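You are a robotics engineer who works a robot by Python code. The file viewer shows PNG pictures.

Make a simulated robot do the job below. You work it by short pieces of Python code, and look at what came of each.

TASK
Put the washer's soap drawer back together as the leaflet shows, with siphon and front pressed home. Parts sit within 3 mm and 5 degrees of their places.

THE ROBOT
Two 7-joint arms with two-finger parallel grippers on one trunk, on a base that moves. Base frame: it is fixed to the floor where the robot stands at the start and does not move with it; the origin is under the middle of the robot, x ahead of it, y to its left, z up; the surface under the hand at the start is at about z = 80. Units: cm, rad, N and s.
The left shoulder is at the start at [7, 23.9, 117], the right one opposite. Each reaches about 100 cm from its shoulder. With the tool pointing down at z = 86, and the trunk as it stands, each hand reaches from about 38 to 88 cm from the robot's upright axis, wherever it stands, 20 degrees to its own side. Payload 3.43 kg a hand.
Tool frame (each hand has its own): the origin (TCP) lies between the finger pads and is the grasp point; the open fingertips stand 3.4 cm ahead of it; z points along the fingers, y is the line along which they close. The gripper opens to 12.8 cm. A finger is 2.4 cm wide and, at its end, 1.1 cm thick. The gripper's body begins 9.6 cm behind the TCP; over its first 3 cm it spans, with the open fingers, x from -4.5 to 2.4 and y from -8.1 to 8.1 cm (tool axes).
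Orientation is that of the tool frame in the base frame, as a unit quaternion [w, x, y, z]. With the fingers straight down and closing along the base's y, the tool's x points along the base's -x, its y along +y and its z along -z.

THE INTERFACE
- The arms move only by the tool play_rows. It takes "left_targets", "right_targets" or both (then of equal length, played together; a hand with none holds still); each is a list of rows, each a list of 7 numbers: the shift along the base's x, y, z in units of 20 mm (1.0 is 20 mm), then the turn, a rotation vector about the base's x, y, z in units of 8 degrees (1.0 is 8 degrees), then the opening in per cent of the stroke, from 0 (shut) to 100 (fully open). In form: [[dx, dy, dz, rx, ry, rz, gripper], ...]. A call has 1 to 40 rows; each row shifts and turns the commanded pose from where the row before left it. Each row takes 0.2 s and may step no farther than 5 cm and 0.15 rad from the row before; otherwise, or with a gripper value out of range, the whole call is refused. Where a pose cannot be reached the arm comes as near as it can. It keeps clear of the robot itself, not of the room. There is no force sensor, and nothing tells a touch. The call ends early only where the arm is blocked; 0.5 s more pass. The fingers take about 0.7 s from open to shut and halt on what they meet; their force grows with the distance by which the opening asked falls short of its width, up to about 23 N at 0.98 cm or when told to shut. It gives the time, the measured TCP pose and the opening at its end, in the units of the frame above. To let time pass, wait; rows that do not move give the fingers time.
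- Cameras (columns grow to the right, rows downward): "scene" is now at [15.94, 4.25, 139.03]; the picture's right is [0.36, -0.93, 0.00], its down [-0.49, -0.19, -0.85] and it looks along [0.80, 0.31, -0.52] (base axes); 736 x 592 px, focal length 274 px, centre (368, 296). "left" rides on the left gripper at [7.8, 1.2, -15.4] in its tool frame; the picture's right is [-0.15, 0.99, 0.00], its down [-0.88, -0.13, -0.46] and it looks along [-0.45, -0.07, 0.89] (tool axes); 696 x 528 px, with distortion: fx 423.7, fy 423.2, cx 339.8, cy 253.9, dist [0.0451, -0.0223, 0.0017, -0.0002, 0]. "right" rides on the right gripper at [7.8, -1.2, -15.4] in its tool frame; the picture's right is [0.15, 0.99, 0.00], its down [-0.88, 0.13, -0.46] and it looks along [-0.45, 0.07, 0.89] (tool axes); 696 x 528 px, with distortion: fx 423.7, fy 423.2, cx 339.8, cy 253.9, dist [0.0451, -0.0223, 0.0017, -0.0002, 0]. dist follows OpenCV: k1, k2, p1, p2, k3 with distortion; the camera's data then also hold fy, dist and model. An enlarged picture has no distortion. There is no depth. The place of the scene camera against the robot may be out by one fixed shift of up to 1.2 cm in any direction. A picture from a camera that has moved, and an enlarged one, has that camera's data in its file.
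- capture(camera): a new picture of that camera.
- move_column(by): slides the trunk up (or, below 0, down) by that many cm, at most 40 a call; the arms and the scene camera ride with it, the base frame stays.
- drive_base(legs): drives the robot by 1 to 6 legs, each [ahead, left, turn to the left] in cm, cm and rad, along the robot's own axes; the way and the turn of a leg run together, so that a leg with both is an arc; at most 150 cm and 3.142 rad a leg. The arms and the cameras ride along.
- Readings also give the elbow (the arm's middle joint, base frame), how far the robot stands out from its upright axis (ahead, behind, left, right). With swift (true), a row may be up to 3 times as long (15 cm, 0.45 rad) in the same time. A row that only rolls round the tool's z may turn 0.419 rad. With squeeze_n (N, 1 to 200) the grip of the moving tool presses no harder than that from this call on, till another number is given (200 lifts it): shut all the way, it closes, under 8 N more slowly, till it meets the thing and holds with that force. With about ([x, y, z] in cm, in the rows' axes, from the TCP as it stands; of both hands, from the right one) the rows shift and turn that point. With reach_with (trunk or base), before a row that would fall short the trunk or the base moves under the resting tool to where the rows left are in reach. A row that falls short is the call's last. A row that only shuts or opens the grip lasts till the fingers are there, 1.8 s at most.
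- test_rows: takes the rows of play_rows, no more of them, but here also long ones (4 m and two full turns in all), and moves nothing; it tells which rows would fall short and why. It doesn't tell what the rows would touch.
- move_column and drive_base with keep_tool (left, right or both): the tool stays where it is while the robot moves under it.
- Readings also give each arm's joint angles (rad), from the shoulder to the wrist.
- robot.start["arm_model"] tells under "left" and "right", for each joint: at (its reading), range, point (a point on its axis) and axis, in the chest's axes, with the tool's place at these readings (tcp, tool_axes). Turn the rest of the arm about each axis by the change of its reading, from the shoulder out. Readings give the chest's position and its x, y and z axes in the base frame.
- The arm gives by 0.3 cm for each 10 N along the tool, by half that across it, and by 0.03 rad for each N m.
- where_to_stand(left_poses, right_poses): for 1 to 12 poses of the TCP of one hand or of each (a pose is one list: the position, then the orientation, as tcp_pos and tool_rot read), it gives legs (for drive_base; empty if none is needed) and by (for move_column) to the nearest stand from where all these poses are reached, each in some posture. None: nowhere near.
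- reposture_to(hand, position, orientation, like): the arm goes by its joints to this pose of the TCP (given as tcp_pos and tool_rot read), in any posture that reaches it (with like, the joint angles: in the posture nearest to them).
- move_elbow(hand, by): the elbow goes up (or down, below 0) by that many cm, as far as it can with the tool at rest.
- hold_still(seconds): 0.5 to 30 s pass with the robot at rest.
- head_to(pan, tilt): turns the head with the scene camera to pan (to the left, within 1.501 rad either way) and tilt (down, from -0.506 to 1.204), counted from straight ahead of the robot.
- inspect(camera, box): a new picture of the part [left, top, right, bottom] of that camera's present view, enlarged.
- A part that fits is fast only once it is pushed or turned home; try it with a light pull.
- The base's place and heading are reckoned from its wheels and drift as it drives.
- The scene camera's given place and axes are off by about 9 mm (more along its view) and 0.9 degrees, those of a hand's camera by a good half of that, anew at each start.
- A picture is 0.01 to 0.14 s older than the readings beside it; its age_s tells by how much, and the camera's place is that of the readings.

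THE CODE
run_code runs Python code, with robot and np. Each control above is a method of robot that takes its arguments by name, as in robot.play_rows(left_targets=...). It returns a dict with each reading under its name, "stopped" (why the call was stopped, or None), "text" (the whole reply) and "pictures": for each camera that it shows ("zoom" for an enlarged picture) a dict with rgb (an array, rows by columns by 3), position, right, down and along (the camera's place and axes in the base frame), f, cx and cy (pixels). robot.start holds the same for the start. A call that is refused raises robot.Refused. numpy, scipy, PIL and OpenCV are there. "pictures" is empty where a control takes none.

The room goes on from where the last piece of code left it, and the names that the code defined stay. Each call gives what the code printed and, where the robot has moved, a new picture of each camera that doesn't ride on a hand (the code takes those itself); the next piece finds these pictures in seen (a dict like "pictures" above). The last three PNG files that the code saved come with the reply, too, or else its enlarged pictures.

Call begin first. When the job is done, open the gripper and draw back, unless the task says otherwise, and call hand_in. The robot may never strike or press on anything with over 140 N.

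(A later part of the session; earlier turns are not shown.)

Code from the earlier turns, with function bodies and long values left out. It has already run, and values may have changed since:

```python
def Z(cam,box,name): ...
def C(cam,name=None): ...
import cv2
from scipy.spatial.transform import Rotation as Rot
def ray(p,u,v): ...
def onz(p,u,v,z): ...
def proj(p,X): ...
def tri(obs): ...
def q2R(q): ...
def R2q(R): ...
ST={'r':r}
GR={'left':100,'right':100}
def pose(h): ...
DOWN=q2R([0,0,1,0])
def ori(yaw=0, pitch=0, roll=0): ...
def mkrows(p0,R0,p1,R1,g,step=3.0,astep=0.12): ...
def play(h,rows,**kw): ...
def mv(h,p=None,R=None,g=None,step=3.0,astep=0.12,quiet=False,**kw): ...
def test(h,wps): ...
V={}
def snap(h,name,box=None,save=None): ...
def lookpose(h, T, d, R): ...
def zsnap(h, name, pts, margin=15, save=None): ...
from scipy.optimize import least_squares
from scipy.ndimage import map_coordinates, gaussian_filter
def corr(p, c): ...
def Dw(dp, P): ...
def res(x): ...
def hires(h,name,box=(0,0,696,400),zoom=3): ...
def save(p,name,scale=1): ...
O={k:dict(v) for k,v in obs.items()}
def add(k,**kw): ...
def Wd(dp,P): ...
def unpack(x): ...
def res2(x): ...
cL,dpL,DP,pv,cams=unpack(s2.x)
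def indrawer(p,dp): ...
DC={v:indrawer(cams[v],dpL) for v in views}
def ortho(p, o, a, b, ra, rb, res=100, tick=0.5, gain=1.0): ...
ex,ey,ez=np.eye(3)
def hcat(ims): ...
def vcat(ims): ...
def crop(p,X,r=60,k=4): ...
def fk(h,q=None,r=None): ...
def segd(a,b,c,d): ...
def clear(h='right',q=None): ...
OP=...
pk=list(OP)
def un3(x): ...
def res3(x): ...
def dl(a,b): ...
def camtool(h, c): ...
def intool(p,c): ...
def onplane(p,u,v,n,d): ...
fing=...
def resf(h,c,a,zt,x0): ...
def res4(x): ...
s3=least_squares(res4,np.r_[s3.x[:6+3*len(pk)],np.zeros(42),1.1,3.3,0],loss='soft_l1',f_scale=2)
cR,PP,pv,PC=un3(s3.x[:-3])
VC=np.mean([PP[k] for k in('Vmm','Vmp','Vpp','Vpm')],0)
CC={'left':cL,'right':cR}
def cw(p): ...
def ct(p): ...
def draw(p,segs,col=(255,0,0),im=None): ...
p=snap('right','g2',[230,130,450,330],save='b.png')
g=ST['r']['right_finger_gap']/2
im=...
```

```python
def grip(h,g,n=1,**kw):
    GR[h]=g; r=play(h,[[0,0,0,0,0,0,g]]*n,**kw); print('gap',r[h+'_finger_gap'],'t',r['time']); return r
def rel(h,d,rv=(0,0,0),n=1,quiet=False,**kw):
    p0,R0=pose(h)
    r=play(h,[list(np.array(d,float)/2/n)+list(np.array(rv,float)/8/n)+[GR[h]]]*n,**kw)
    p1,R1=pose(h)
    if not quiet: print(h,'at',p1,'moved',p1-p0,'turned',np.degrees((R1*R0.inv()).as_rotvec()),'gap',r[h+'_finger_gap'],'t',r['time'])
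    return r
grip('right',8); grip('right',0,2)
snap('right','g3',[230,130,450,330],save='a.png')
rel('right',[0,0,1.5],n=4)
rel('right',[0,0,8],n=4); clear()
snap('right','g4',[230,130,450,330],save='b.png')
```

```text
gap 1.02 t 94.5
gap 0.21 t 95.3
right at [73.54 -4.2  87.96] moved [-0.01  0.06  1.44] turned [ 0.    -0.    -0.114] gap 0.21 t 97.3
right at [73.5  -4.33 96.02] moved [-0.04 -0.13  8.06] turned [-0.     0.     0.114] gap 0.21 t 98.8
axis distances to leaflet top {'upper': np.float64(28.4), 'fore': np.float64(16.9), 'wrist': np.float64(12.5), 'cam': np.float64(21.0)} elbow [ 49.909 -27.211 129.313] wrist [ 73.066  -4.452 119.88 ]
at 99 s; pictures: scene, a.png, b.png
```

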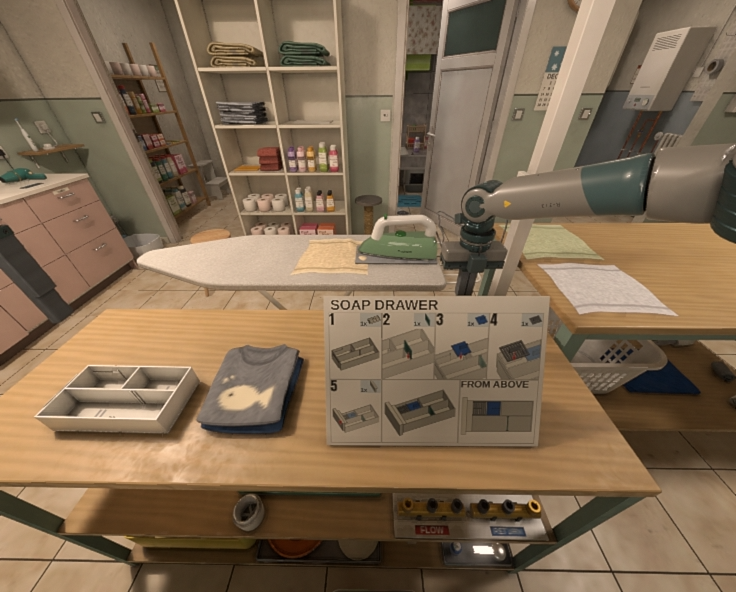

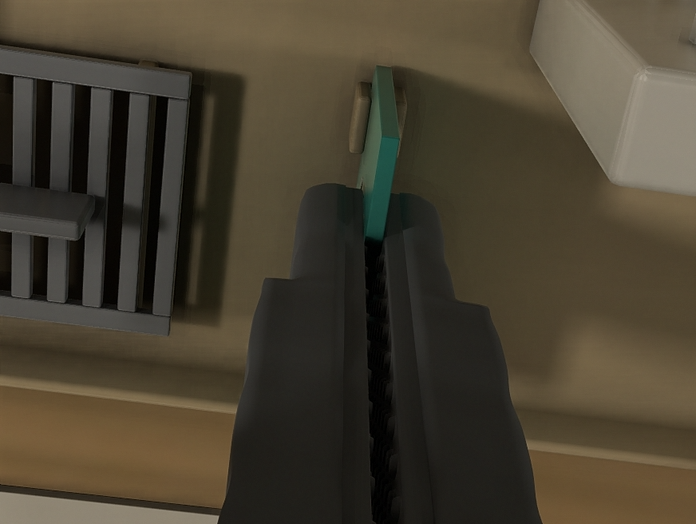

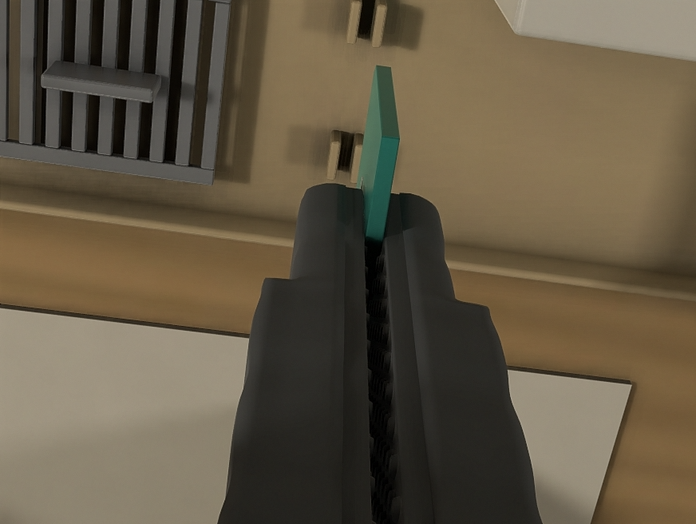

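```python
mv('right',[73.5,-4.3,118],ori(-174.8,0)); clear()
mv('right',[55,2,118],ori(-174.8,0)); clear()
r=robot.drive_base(legs=[[0,62,0]]); ST['r']=r; print(r['text'])
ST['r']=robot.head_to(pan=0.0,tilt=0.8)
```

```text
right at [ 73.48  -4.51 117.83] err [-0.02 -0.21 -0.17] rot err [-0.114 -0.005 -0.156] gap 0.21 t 100.9
axis distances to leaflet top {'upper': np.float64(36.3), 'fore': np.float64(33.7), 'wrist': np.float64(17.1), 'cam': np.float64(33.9)} elbow [ 46.368 -25.38  138.443] wrist [ 72.979  -4.803 141.85 ]
right at [ 55.19   2.45 118.21] err [0.19 0.45 0.21] rot err [ 0.463 -0.094 -0.042] gap 0.21 t 102.9
axis distances to leaflet top {'upper': np.float64(42.7), 'fore': np.float64(35.9), 'wrist': np.float64(13.0), 'cam': np.float64(27.5)} elbow [ 40.429 -28.771 143.804] wrist [ 54.536   1.906 142.044]
time: 106.9
left_tcp_pos: [34.24, 126.4, 115.89]
left_tool_rot: [0.002, -0.046, 0.999, 0.0]
left_finger_gap: 12.79
left_joint angles: [-0.024, 2.171, 0.141, 1.897, 2.169, -1.473, 0.347]
left_elbow: [0.76, 132.24, 141.14]
right_tcp_pos: [48.29, 64.14, 118.18]
right_tool_rot: [-0.002, 0.999, 0.04, -0.001]
right_finger_gap: 0.21
right_joint angles: [2.389, 0.517, -1.995, 1.827, -0.888, 1.447, 1.127]
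right_elbow: [33.58, 33.3, 143.98]
trunk travel left (down, up): [-64.5, 29.5]
robot x, y, heading: [-4.44, 72.33, 0.095]
stands out: [62.0, 29.9, 67.7, 50.1]
chest position: [-4.38, 72.59, 116.58]
chest axes: [[0.9956, 0.0935, -0.003], [-0.0936, 0.9956, -0.0016], [0.0028, 0.0019, 1.0]]
head pan, tilt: [0.002, 0.648]
at 108 s; pictures: scene
```

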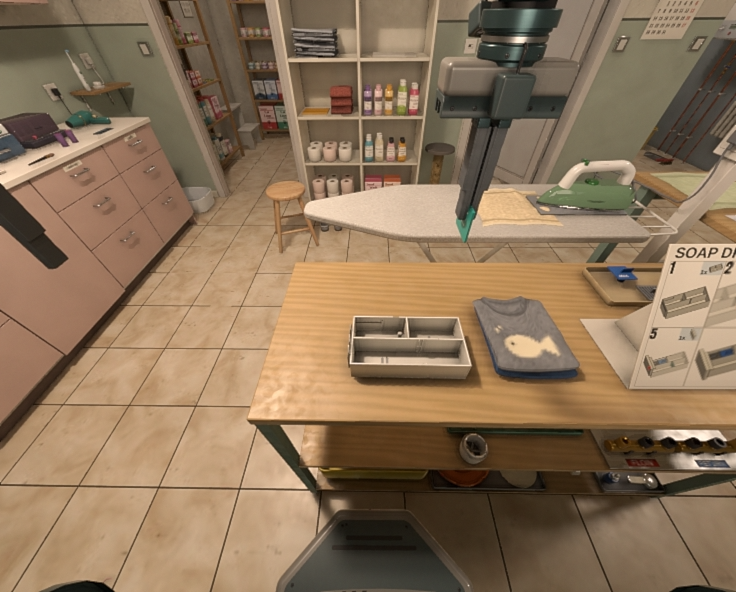

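```python
def rect_edges(x0,x1,y0,y1,z,sign=1):
    # sign=1: bright inside
    return [([x0,y0,z],[x1,y0,z],sign*ey),([x0,y1,z],[x1,y1,z],-sign*ey),([x0,y0,z],[x0,y1,z],sign*ex),([x1,y0,z],[x1,y1,z],-sign*ex)]
def drawer_edges(m):
    W,L,t,m0,m1,c0,c1,zf,ix0,ix1,iy0,iy1,jx0,jx1,jy0,jy1,ky0,ky1=m
    w,l=W/2,L/2
    E=rect_edges(-w,w,-l,l,0,1)+rect_edges(-w+t,m0,-l+t,l-t,0,-1)+rect_edges(m1,w-t,-l+t,c0,0,-1)+rect_edges(m1,w-t,c1,l-t,0,-1)
    E+=rect_edges(ix0,ix1,iy0,iy1,zf,-1)+rect_edges(jx0,jx1,jy0,jy1,zf,-1)+rect_edges(jx0,jx1,ky0,ky1,zf,-1)
    return E
DM=np.array([12.93,24.88,0.3,0.03,0.33,-0.29,0.0,-5.0,1.89,4.51,-6.226,-5.70,-4.39,-1.765,4.2,4.737,5.27,5.81])
def samples(E,sp=0.35):
    idx=[];fr=[]
    for i,(a,b,n) in enumerate(E):
        Ln=np.linalg.norm(np.subtract(a,b)); k=max(2,int(Ln/sp)); mg=min(0.12/Ln,0.3)
        for f_ in np.linspace(mg,1-mg,k): idx.append(i);fr.append(f_)
    return np.array(idx),np.array(fr)
def spts(E,idx,fr):
    A=np.array([e[0] for e in E],float)[idx];B=np.array([e[1] for e in E],float)[idx];N=np.array([e[2] for e in E],float)[idx]
    return A+(B-A)*fr[:,None],(B-A)/np.linalg.norm(B-A,axis=1)[:,None],N
def gray(p,chan=None):
    im=p['rgb'].astype(np.float32)
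    g=im.mean(2) if chan is None else im@np.array(chan,np.float32)
    return gaussian_filter(g,0.8)
def findedges(p,G,P,T,N,rad=5,thr=2.0,minbright=70,absol=False):
    uv=proj(p,P); t=proj(p,P+0.05*T)-uv; t/=np.linalg.norm(t,axis=1)[:,None]
    n=np.stack([-t[:,1],t[:,0]],1); n*=np.sign(np.sum(n*(proj(p,P+0.05*N)-uv),1))[:,None]
    ss=np.arange(-rad-1,rad+1.01,0.25)
    prof=0
    for o in(-2,-1,0,1,2):
        Q=uv[:,None]+ss[None,:,None]*n[:,None]+o*t[:,None]
        prof=prof+map_coordinates(G,[Q[...,1],Q[...,0]],order=1,cval=0)/5
    d=prof[:,8:]-prof[:,:-8]; d/=2; s_=ss[4:-4]
    if absol: d=np.abs(d)
    k=d.argmax(1); ar=np.arange(len(k)); ok=(d[ar,k]>thr)&(k>0)&(k<len(s_)-1)&(prof[ar,np.minimum(k+12,len(ss)-1)]>minbright)
    H,Wd_=G.shape; ok&=(uv[:,0]>15)&(uv[:,0]<Wd_-15)&(uv[:,1]>15)&(uv[:,1]<H-15)
    return uv+s_[k][:,None]*n,n,ok,d[ar,k]
def visible(P,cam):
    # floor points hidden by the walls are dropped
    ok=np.ones(len(P),bool); low=P[:,2]<-0.5
    Q=P+(cam-P)*((0-P[:,2])/(cam[2]-P[:,2]))[:,None]
    left_=P[:,0]<0
    ins=np.where(left_,(Q[:,0]>-6.05)&(Q[:,0]<-0.1)&(abs(Q[:,1])<12.0),(Q[:,0]>0.45)&(Q[:,0]<6.05)&(Q[:,1]>-12)&(Q[:,1]<-0.45))
    return ~low|ins
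idx,fr=samples(drawer_edges(DM))
hv=['H1','H2','H3','H4']; Gs={v:gray(V[v]) for v in hv}
x=np.r_[DM,np.zeros(24)]
for it,rad in enumerate([4,2.5,2]):
    M={}
    for i,v in enumerate(hv):
        c_=corr(DC[v],x[18+6*i:24+6*i]); P,T,N=spts(drawer_edges(x[:18]),idx,fr)
        q,n,ok,st=findedges(c_,Gs[v],P,T,N,rad); ok&=visible(P,c_['position']); M[v]=(q,n,ok)
    def rr(x):
        P,T,N=spts(drawer_edges(x[:18]),idx,fr);o=[]
        for i,v in enumerate(hv):
            q,n,ok=M[v]; o.append(np.sum((proj(corr(DC[v],x[18+6*i:24+6*i]),P[ok])-q[ok])*n[ok],1))
        return np.r_[np.concatenate(o),(x[18:].reshape(4,6)/np.array([.1]*3+[.004]*3)).ravel(),(x[1]-24.88)*300]
    so=least_squares(rr,x,loss='cauchy',f_scale=0.7); x=so.x
    print(len(so.fun),np.median(abs(so.fun)),x[:18])
DM=x[:18].copy(); print(x[18:].reshape(4,6))
for i,v in enumerate(hv): DC[v]=corr(DC[v],x[18+6*i:24+6*i])
slot=Dw(dpL,[-3.07,-3.01,0]); print(slot)
mv('right',[slot[0],slot[1],98],ori(-175.2,0)); print(ST['r']['text'])
p=hires('right','D1',(60,0,600,380),2); save(p,'a.png')
```

```text
2182 0.17193143283337942 [12.93  24.88   0.278  0.017  0.289 -0.286 -0.004 -5.027  1.883  4.512 -6.24  -5.685 -4.383 -1.759  4.184  4.735  5.245  5.797]
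2206 0.2281493134895119 [12.929 24.88   0.278  0.016  0.286 -0.285 -0.004 -5.024  1.883  4.512 -6.24  -5.685 -4.385 -1.757  4.183  4.736  5.244  5.798]
2198 0.2394446715867961 [12.929 24.88   0.278  0.016  0.286 -0.285 -0.006 -5.026  1.882  4.513 -6.24  -5.685 -4.382 -1.758  4.183  4.736  5.245  5.798]
[[ 0.062  0.046  0.085  0.001 -0.001 -0.   ]
 [ 0.057  0.034  0.085  0.001 -0.001 -0.   ]
 [ 0.036  0.066  0.066  0.002 -0.001 -0.   ]
 [ 0.034  0.048  0.051  0.001 -0.    -0.   ]]
[43.941 67.727 85.814]
right at [43.89 67.66 98.1 ] err [-0.051 -0.067  0.1  ] rot err [-0.005  0.115  0.015] gap 0.21 t 110.7
time: 110.7
left_tcp_pos: [34.42, 126.47, 115.88]
left_tool_rot: [0.002, -0.046, 0.999, 0.001]
left_finger_gap: 12.79
left_joint angles: [-0.024, 2.171, 0.141, 1.897, 2.169, -1.471, 0.349]
left_elbow: [0.76, 132.24, 141.14]
right_tcp_pos: [43.89, 67.66, 98.1]
right_tool_rot: [0.0, 0.999, 0.042, -0.001]
right_finger_gap: 0.21
right_joint angles: [2.169, 0.412, -2.15, 2.136, -1.225, 1.047, 1.477]
right_elbow: [40.14, 37.72, 138.13]
right joints allow a turn about the tool's z of: [1.745, -4.538]
trunk travel left (down, up): [-64.5, 29.5]
robot x, y, heading: [-4.44, 72.33, 0.095]
stands out: [57.9, 29.9, 67.7, 46.4]
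chest position: [-4.37, 72.56, 116.57]
chest axes: [[0.9956, 0.0934, -0.0031], [-0.0934, 0.9956, -0.0013], [0.0029, 0.0016, 1.0]]
head pan, tilt: [0.002, 0.798]
at 111 s; pictures: scene, a.png
```

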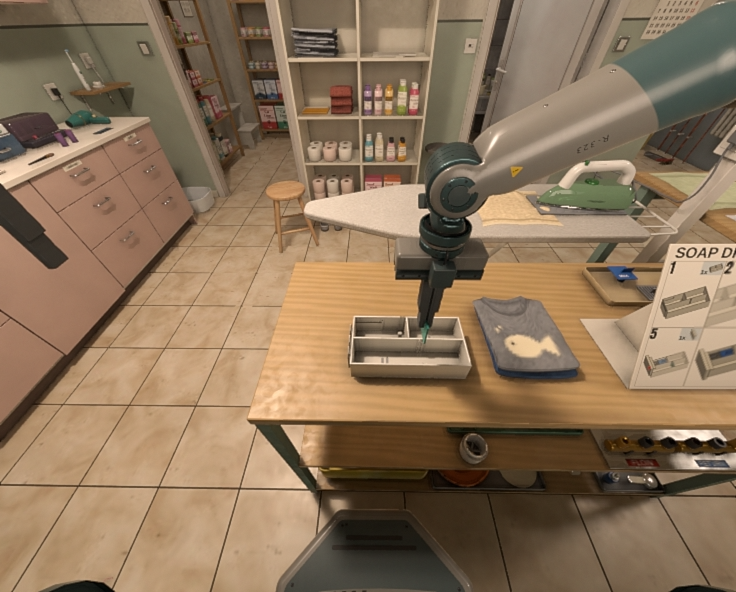

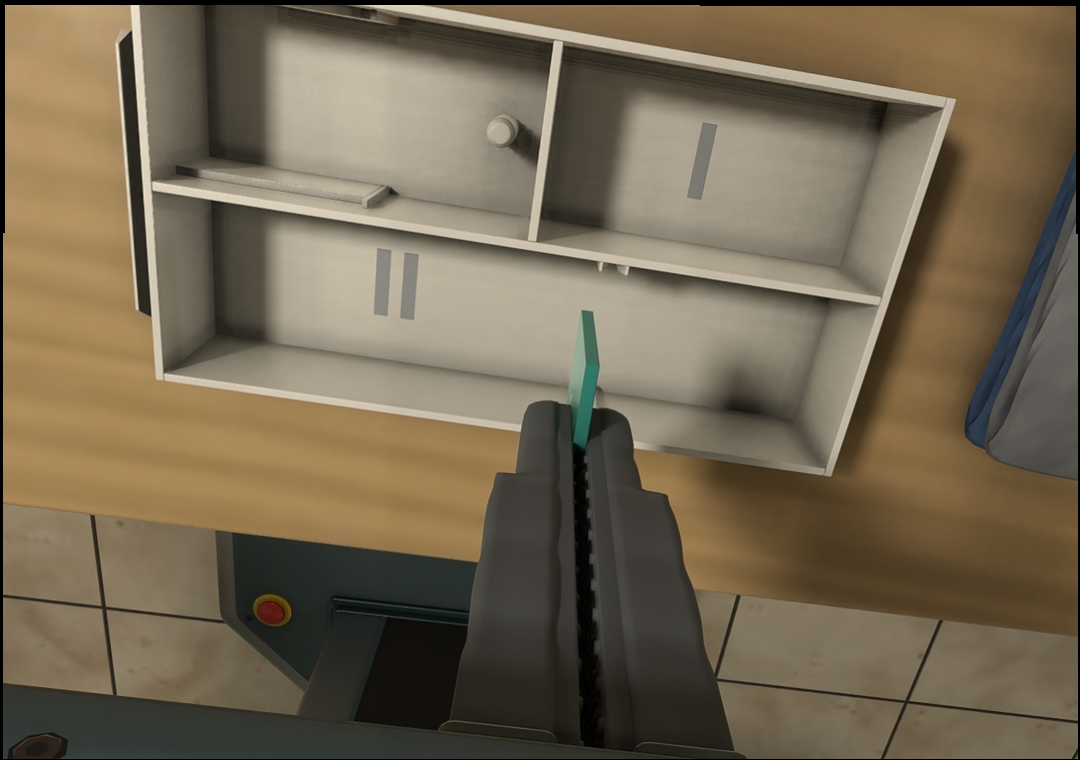

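```python
def camM(p):
    M=np.stack([p['right'],p['down'],p['along']],1); U,_,Vt=np.linalg.svd(M); return U@Vt
def fitedges(c0,E,G=None,rads=(8,4,2.5),vis=None,prior=(0.5,0.02),sp=0.3,thr=2.0,minbright=70,absol=False,show=None):
    G=gray(c0) if G is None else G
    idx,fr=samples(E,sp); P,T,N=spts(E,idx,fr); x=np.zeros(6)
    for rad in rads:
        c_=corr(c0,x); q,n,ok,st=findedges(c_,G,P,T,N,rad,thr,minbright,absol)
        if vis is not None: ok&=vis(P,c_['position'])
        so=least_squares(lambda x:np.r_[np.sum((proj(corr(c0,x),P[ok])-q[ok])*n[ok],1),x/np.array([prior[0]]*3+[prior[1]]*3)*0.3],x,loss='cauchy',f_scale=max(0.5,rad/4)); x=so.x
    c_=corr(c0,x); r_=so.fun[:-6]
    print('  edges %d, inliers %d, median %.2f px'%(len(r_),(abs(r_)<0.8).sum(),np.median(abs(r_))))
    if show:
        im=c0['rgb'].copy()
        for uv,e in zip(q[ok],r_): cv2.circle(im,tuple(np.round(uv).astype(int)),1,(0,255,0) if abs(e)<0.8 else (255,0,0),-1)
        save(im,show)
    return c_
def pnp(c0,pts,prior=(3,0.05)):
    P=np.array([a for a,b in pts],float); U=np.array([b for a,b in pts],float)
    so=least_squares(lambda x:np.r_[(proj(corr(c0,x),P)-U).ravel(),x/np.array([prior[0]]*3+[prior[1]]*3)],np.zeros(6))
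    print('  pnp residual',np.abs(so.fun[:-6]).max().round(2)); return corr(c0,so.x)
def frame(cA,cB):
    # rigid map taking frame A coordinates to frame B, from one camera known in both
    R=Rot.from_matrix(camM(cB)@camM(cA).T); return cB['position']-R.apply(cA['position']),R
DPOSE={'dp':np.array(dpL)}
def fitdrawer(p,clicks=None,show=None,vis=visible,rads=(8,4,2.5),update=True):
    c0=indrawer(cw(p),DPOSE['dp'])
    if clicks: c0=pnp(c0,clicks)
    c=fitedges(c0,drawer_edges(DM),vis=vis,show=show,rads=rads)
    t,R=frame(c,cw(p)); e=R.as_euler('zyx')
    tt,RT=frame(ct(p),c)
    print('  drawer in base',t,'yaw %.2f tilt %.2f %.2f'%tuple(np.degrees(e)))
    print('  tool in drawer',tt,'yaw/pitch/roll',np.degrees((RT*DOWN.inv()).as_euler('zyx')))
    if update:
        # keep the place under the tool right, treating the drawer as level
        a=np.array([tt[0],tt[1],0]); DPOSE['dp']=np.r_[t+R.apply(a)-Rot.from_euler('z',e[0]).apply(a),e[0]]
    p['dc']=c; p['td']=(tt,RT)
    return c
w_,l_=DM[0]/2,DM[1]/2
cA,cB,cC,cD=[-w_,-l_,0],[w_,-l_,0],[w_,l_,0],[-w_,l_,0]
c=fitdrawer(V['D1'],[(cA,(830,475)),(cB,(955,99)),(cD,(157,378)),([3.243,1.394,-2.274],(501,131)),([0.29,-0.14,0],(533,241))],show='a.png')
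test('left',[([42,100,108],ori(-40,0)),([42.3,90,97],ori(-85,-25))])
```

```text
pnp residual 0.86
  edges 627, inliers 627, median 0.23 px
  drawer in base [46.554 69.753 85.523] yaw 4.13 tilt -0.08 -0.11
  tool in drawer [-2.901 -1.935 12.645] yaw/pitch/roll [-179.333    0.151    0.032]
every row is in reach
at 111 s; pictures: scene, a.png
```

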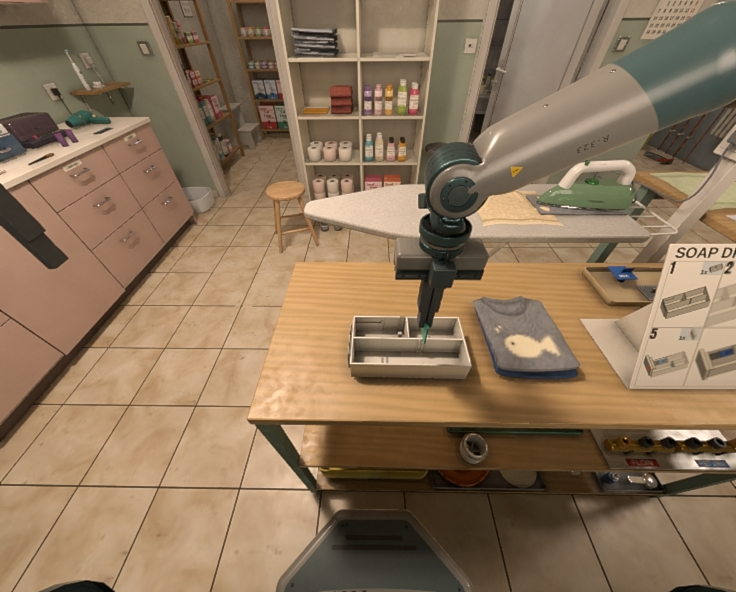

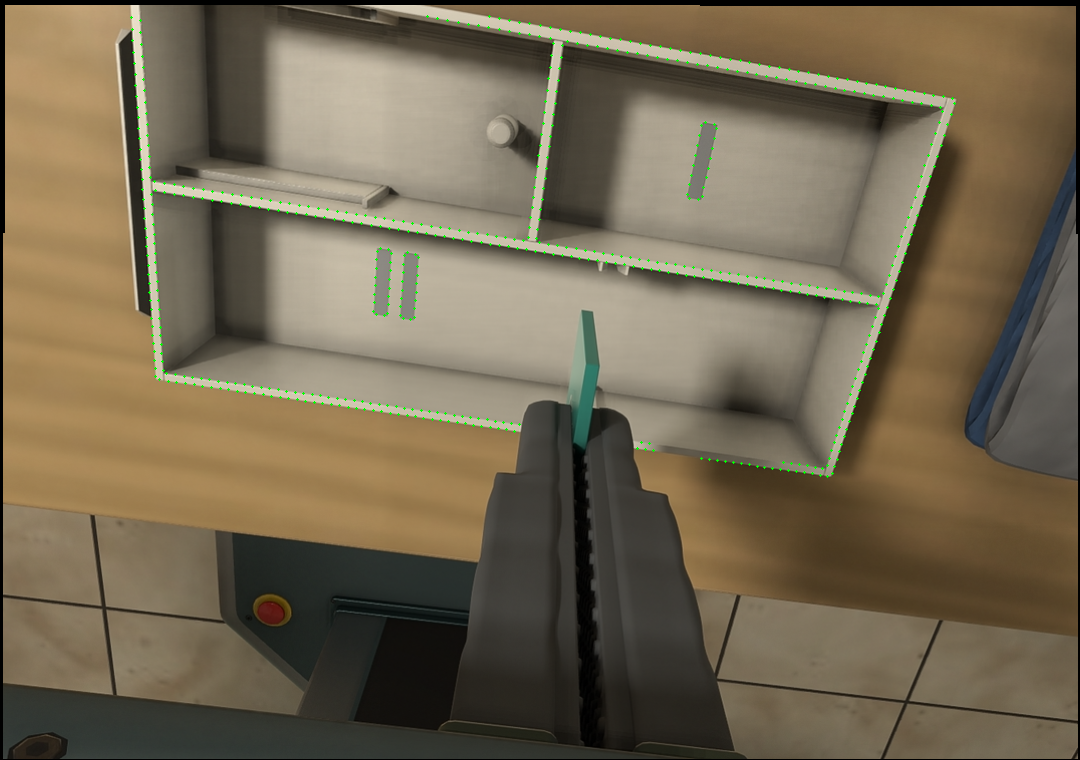

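```python
q=ct(V['g2']); a=onplane(q,395,139,ez,1.13); b=onplane(q,343,449,ez,1.13); print(a,b,np.linalg.norm(a-b))
q=ct(V['g4']); print(onplane(q,391,139,ez,1.13), onplane(q,384,67,ex,a[0]))
def dtarget(P,yaw,pitch=0,roll=0):
    dp=DPOSE['dp']; return Dw(dp,P),ori(yaw+np.degrees(dp[3]),pitch,roll)
mv('left',[42,100,108],ori(-40,0))
mv('left',*dtarget([-3,19,10],-90,-25))
xo=(a[0]+b[0])/2
mv('right',*dtarget([-3.085-xo,-3.01,7.0],-180))
p=hires('right','D2',(120,0,580,300),2); fitdrawer(p); save(p,'a.png')
p=hires('left','D2L',(200,40,500,380),3); save(p,'b.png')
```

```text
[2.92  0.054 1.13 ] [-3.145  0.051  1.13 ] 6.064623998987863
[ 2.91 -0.01  1.13] [2.92  0.    5.716]
left at [ 41.84  99.73 107.92] err [-0.16 -0.27 -0.08] rot err [0.01  0.362 0.122] gap 12.79 t 113.5
left at [42.23 88.74 95.77] err [0.037 0.253 0.247] rot err [-0.253 -0.178 -0.027] gap 12.79 t 115.8
right at [43.94 66.6  92.59] err [0.134 0.063 0.067] rot err [-0.004  0.115  0.225] gap 0.21 t 117.3
  edges 497, inliers 496, median 0.24 px
  drawer in base [46.411 69.947 85.338] yaw 4.22 tilt -0.11 0.11
  tool in drawer [-2.881 -2.938  7.029] yaw/pitch/roll [-179.848    0.138    0.065]
at 117 s; pictures: scene, a.png, b.png
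```

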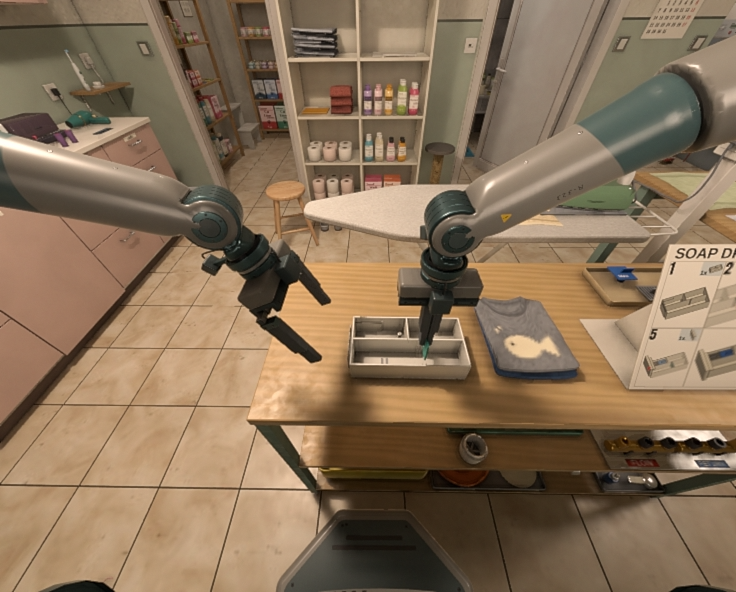

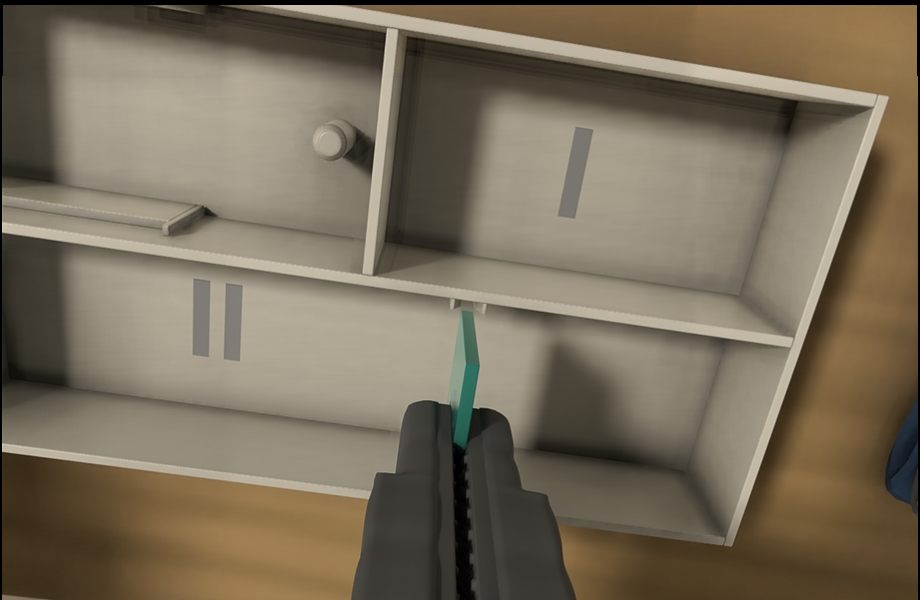

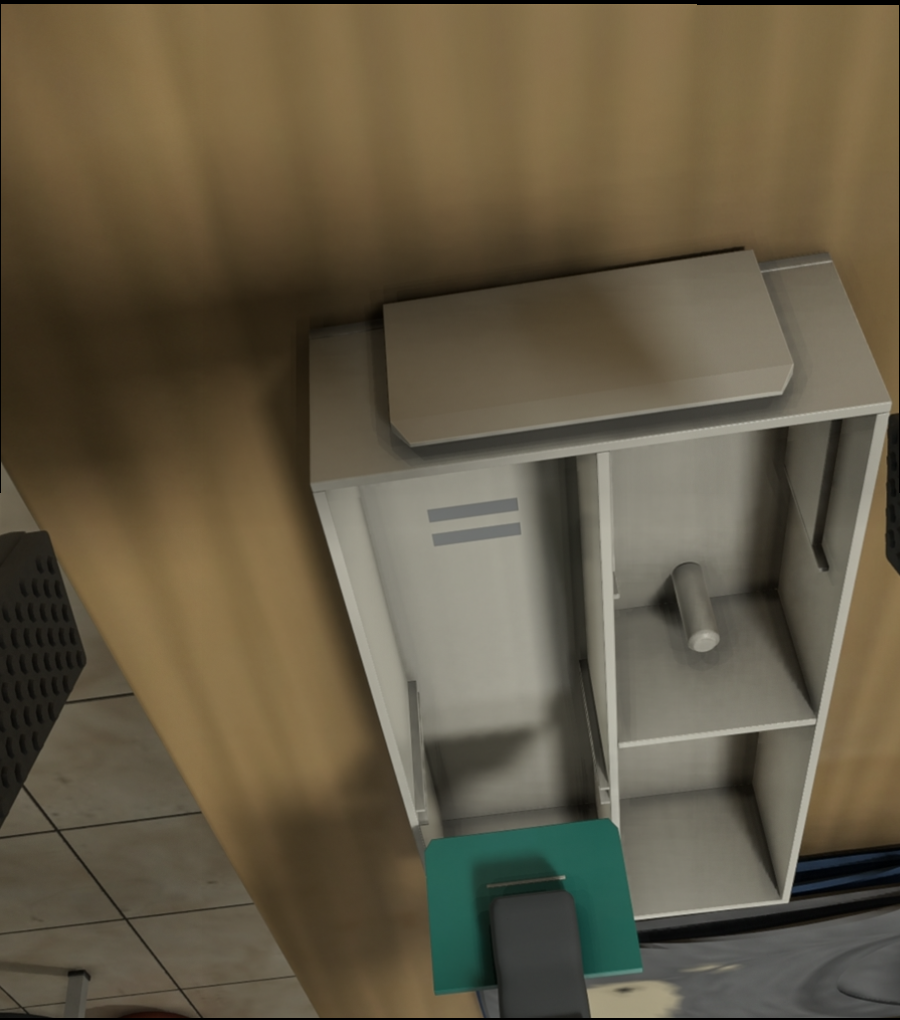

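```python
pL=V['D2L']
c=fitdrawer(pL,[(cC,(890,403)),(cD,(311,484)),(cB,(791,903)),([3.243,1.394,-2.274],(704,641))],update=False,show='b.png')
for uv in [(436,993),(642,968),(425,851),(618,826),(432,840),(608,818)]: print(uv,onplane(c,*uv,ey,-2.94+0.14))
tt,RT=V['D2']['td']; print([tt+RT.apply(P) for P in ([2.92,0,1.13],[-3.145,0,1.13],[2.92,0,5.72],[-3.145,0,5.72])])
save(ortho(c,[0,-2.8,0],ex,ez,(-7.5,1.5),(7,-1),100),'a.png')
```

```text
pnp residual 1.36
  edges 566, inliers 558, median 0.24 px
  drawer in base [46.483 69.792 85.909] yaw 4.18 tilt -0.04 -0.13
  tool in drawer [-2.894 18.951  9.952] yaw/pitch/roll [-89.992  -0.229 -25.177]
(436, 993) [-5.931 -2.8    5.989]
(642, 968) [ 0.064 -2.8    5.913]
(425, 851) [-5.977 -2.8    1.34 ]
(618, 826) [ 0.079 -2.8    1.261]
(432, 840) [-5.733 -2.8    0.983]
(608, 818) [-0.184 -2.8    0.941]
[array([ 0.036, -2.929,  5.892]), array([-6.029, -2.945,  5.906]), array([ 0.025, -2.924,  1.302]), array([-6.04 , -2.94 ,  1.316])]
at 117 s; pictures: b.png, a.png
```

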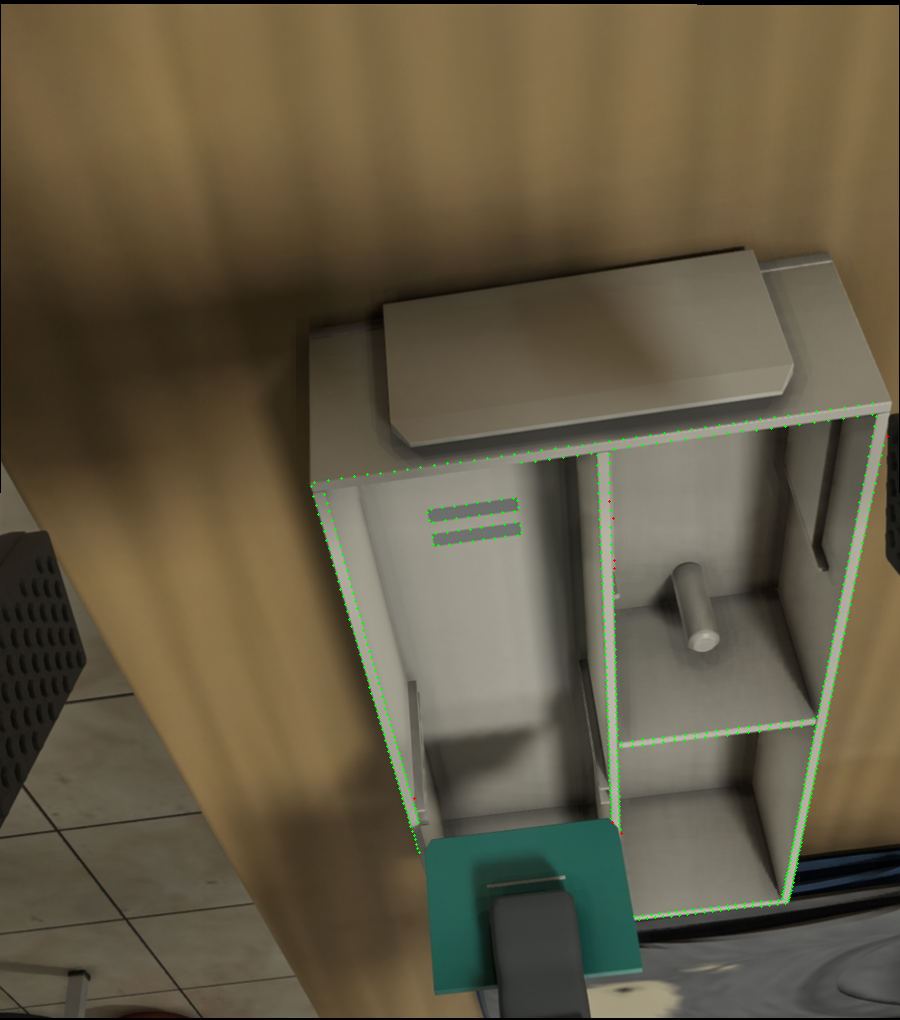

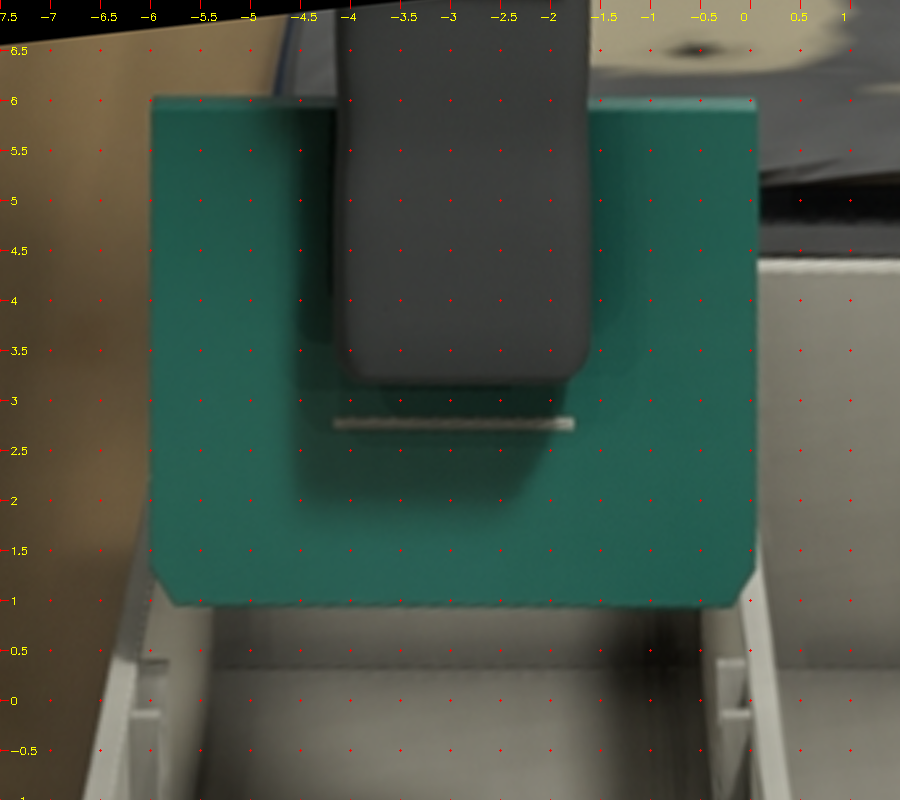

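```python
def drel(d,rv=(0,0,0),n=1,h='right',**kw):
    Rz=Rot.from_euler('z',DPOSE['dp'][3]); return rel(h,Rz.apply(d),Rz.apply(rv),n,**kw)
def meas(name,box=(170,0,518,264),sv=None,h='right',**kw):
    p=snap(h,name,list(box),save=sv or '/tmp/x.png'); fitdrawer(p,update=(h=='right'),**kw); return p
drel([-0.1,-0.07,-0.6],(0,0,-0.15),2); p=meas('m')
tt,RT=p['td']
drel([-2.985-tt[0],-3.01-tt[1],0],n=1); p=meas('m')
drel([0,0,-1.2],n=4); p=meas('m',sv='a.png')
snap('left','mL',[290,240,450,380],save='b.png')
```

```text
right at [43.89 66.57 91.95] moved [-0.05 -0.03 -0.64] turned [0. 0. 0.] gap 0.21 t 118.2
  edges 342, inliers 342, median 0.23 px
  drawer in base [46.526 69.799 85.415] yaw 4.20 tilt -0.13 -0.05
  tool in drawer [-2.972 -2.968  6.464] yaw/pitch/roll [-179.81     0.189    0.02 ]
right at [43.88 66.55 91.94] moved [-0.01 -0.02 -0.01] turned [0. 0. 0.] gap 0.21 t 118.4
  edges 338, inliers 338, median 0.24 px
  drawer in base [46.568 69.794 85.435] yaw 4.20 tilt -0.12 -0.03
  tool in drawer [-3.023 -2.992  6.426] yaw/pitch/roll [-179.829    0.196    0.02 ]
right at [43.85 66.53 90.76] moved [-0.03 -0.02 -1.18] turned [0. 0. 0.] gap 0.21 t 119.7
  edges 311, inliers 311, median 0.24 px
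  drawer in base [46.429 69.839 85.365] yaw 4.26 tilt -0.03 0.02
  tool in drawer [-2.964 -3.017  5.305] yaw/pitch/roll [-179.827    0.203    0.055]
at 120 s; pictures: scene, x.png, a.png, b.png
```

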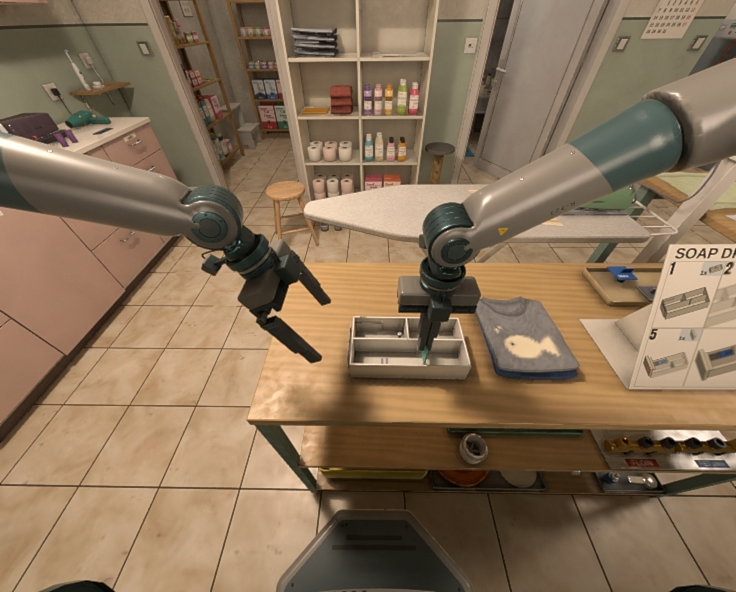

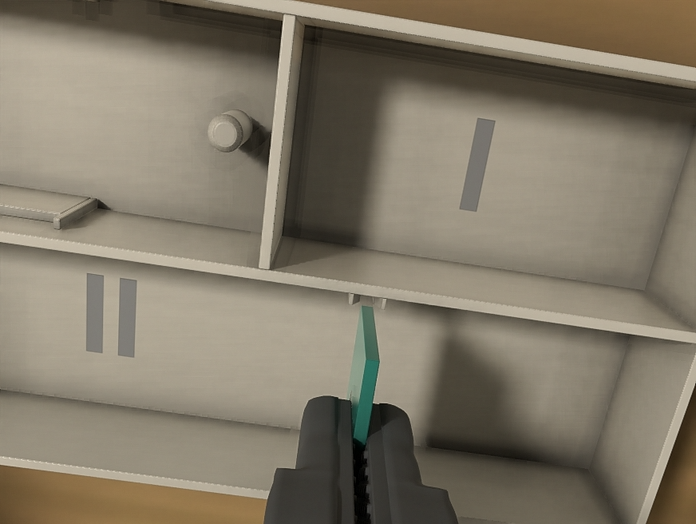

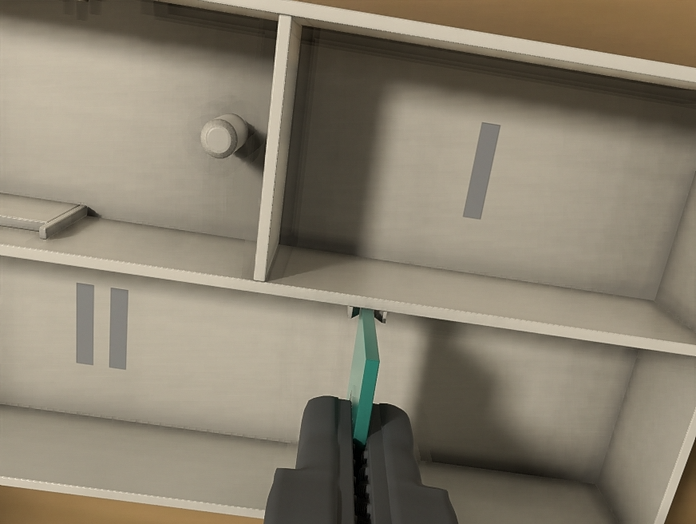

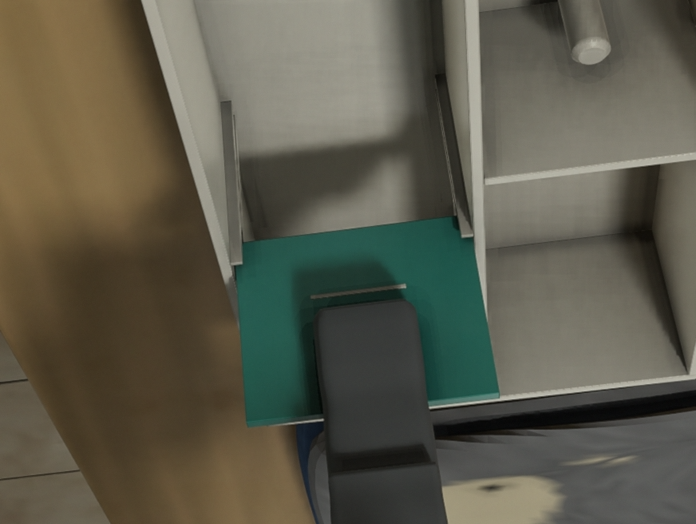

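```python
def meas(name,box=(170,0,518,264),sv=None,h='right',**kw):
    p=dict(robot.inspect(camera=h,box=list(box))['pictures']['zoom']); p['tcp'],p['R']=pose(h); p['hand']=h; V[name]=p
    if sv: save(p,sv)
    fitdrawer(p,update=(h=='right'),**kw); return p
drel([0,0,-2.1],n=6); p=meas('m')
tt,RT=p['td']
drel([-2.98-tt[0],-3.01-tt[1],1.15-tt[2]],n=6); p=meas('m',sv='a.png')
snap('left','mL',[290,220,450,360],save='b.png')
```

```text
right at [43.77 66.52 88.8 ] moved [-0.08 -0.01 -1.96] turned [0. 0. 0.] gap 0.21 t 121.2
  edges 237, inliers 237, median 0.21 px
  drawer in base [46.375 69.801 85.522] yaw 4.07 tilt -0.07 -0.04
  tool in drawer [-3.034 -2.994  3.346] yaw/pitch/roll [-179.761    0.142    0.031]
right at [43.72 66.46 86.46] moved [-0.05 -0.06 -2.34] turned [0. 0. 0.] gap 0.21 t 122.8
  edges 217, inliers 217, median 0.23 px
  drawer in base [46.357 69.712 85.456] yaw 4.21 tilt -0.03 0.07
  tool in drawer [-3.045 -3.061  1.019] yaw/pitch/roll [-179.961    0.149    0.014]
at 123 s; pictures: scene, a.png, b.png
```

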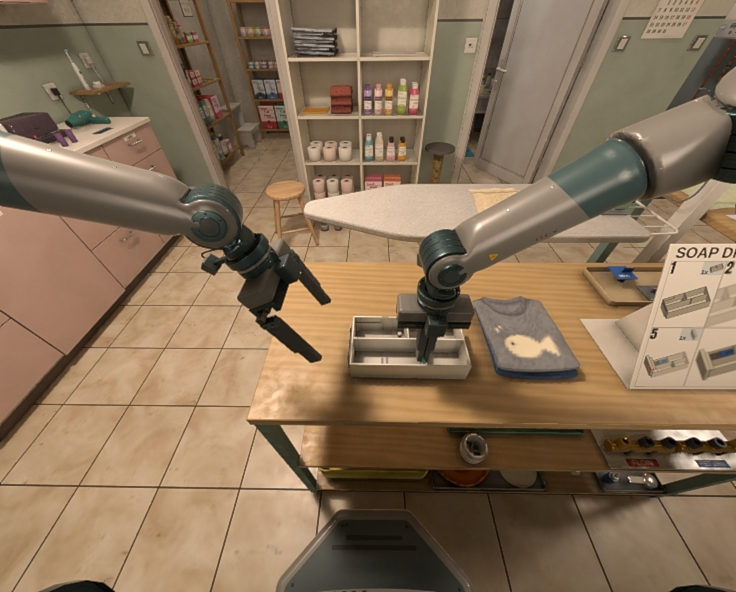

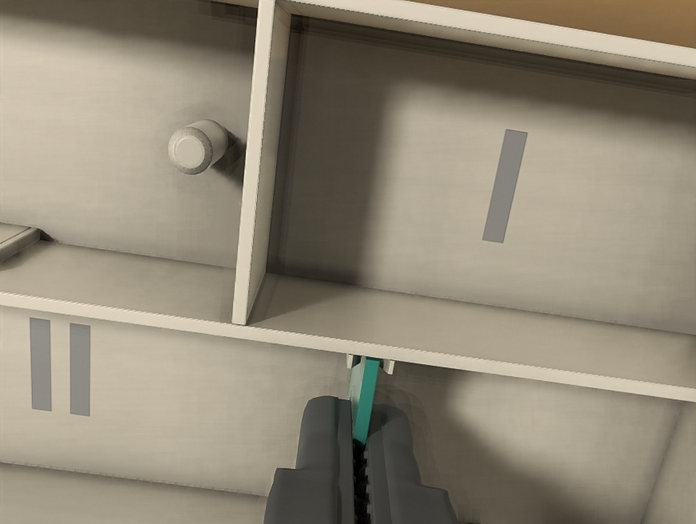

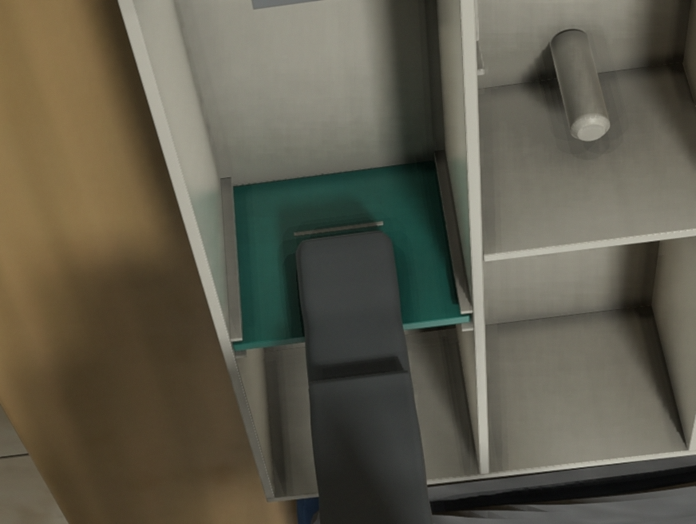

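```python
grip('right',18,2)
drel([0,0,9],n=4)
snap('left','mL',[280,200,480,360],save='b.png')
grip('right',100)
mv('left',[42,102,104],ori(-70,-10))
mv('right',*dtarget([-2.5,7,7.0],-180))
p=hires('right','D3',(170,0,580,260),3); fitdrawer(p); save(p,'a.png')
```

```text
gap 2.3 t 123.6
right at [43.88 66.62 95.28] moved [0.08 0.21 8.87] turned [0. 0. 0.] gap 2.3 t 125.0
gap 12.78 t 126.0
left at [ 42.01 102.09 103.84] err [ 0.01  0.09 -0.16] rot err [-0.297 -0.017  0.027] gap 12.79 t 127.8
right at [43.26 76.47 92.36] err [-0.089 -0.04  -0.091] rot err [-0.229 -0.008  0.029] gap 12.78 t 129.3
  edges 391, inliers 390, median 0.24 px
  drawer in base [46.293 69.788 85.439] yaw 4.25 tilt -0.06 0.12
  tool in drawer [-2.711  7.061  6.952] yaw/pitch/roll [-179.993    0.096   -0.229]
at 129 s; pictures: scene, b.png, a.png
```

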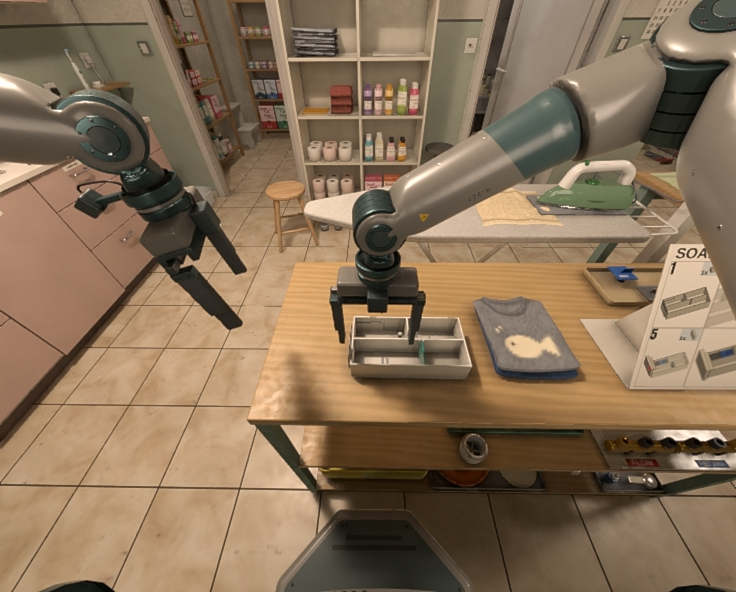

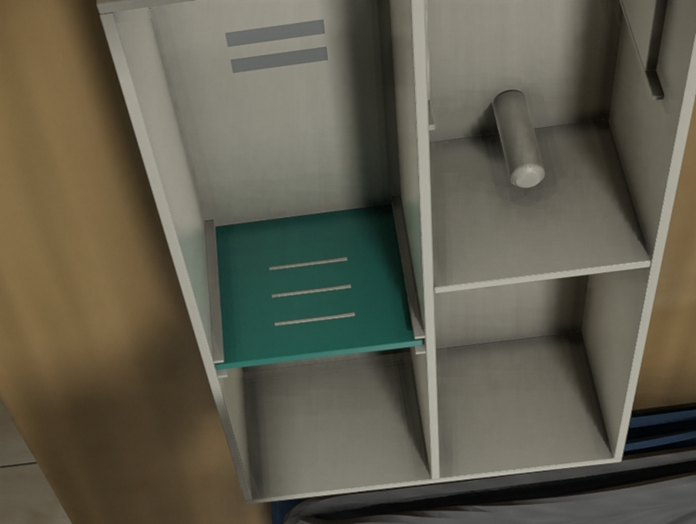

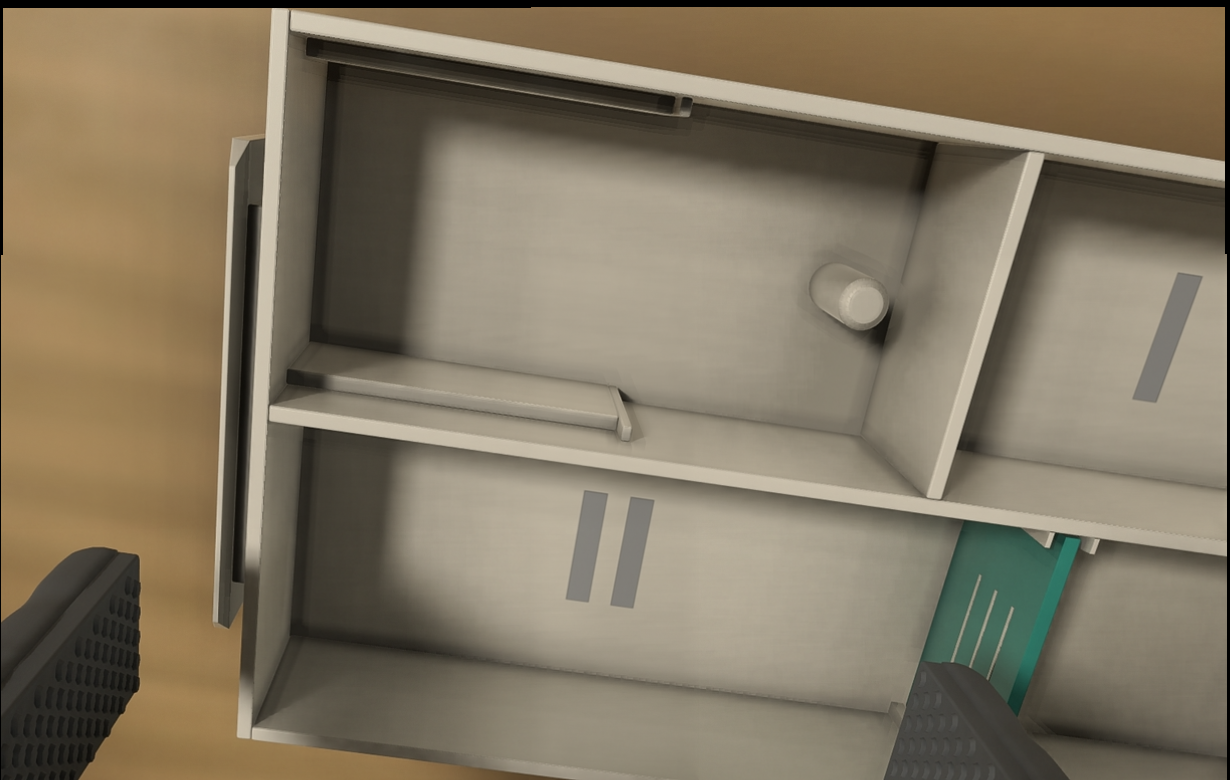

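```python
c=V['D3']['dc']
print('peg',tri([(c,866,302)]+[(DC[v],*O['peg'][v]) for v in hv]+[(V['D2L']['dc'],704,641),(V['D2']['dc'],329,141)]))
save(vcat([ortho(c,[0.586,0,0],ey,ez,(13,4.5),(0.5,-5.3),100),ortho(DC['H4'],[0.586,0,0],ey,ez,(13,4.5),(0.5,-5.3),100)]),'a.png')
save(ortho(c,[0,0,-1.0],ey,ex,(14,-1),(7,-0.5),80),'b.png')
mv('right',*dtarget([-6,13.2,7.0],-180))
p=hires('right','D4',(230,0,460,264),3); fitdrawer(p); 
save(ortho(p['dc'],[0,0,-0.5],ey,ex,(14.5,11),(7,-7),80),'c.png')
```

```text
peg (array([ 3.254,  1.386, -2.289]), [0.035, 0.024, 0.032, 0.033, 0.027, 0.014, 0.018])
right at [39.32 82.55 92.65] err [-0.012  0.042  0.199] rot err [ 0.225  0.123 -0.463] gap 12.78 t 130.4
  edges 128, inliers 126, median 0.04 px
  drawer in base [46.393 69.884 85.365] yaw 4.08 tilt 0.14 0.01
  tool in drawer [-6.222 13.143  7.191] yaw/pitch/roll [179.511  -0.099   0.265]
at 130 s; pictures: scene, a.png, b.png, c.png
```

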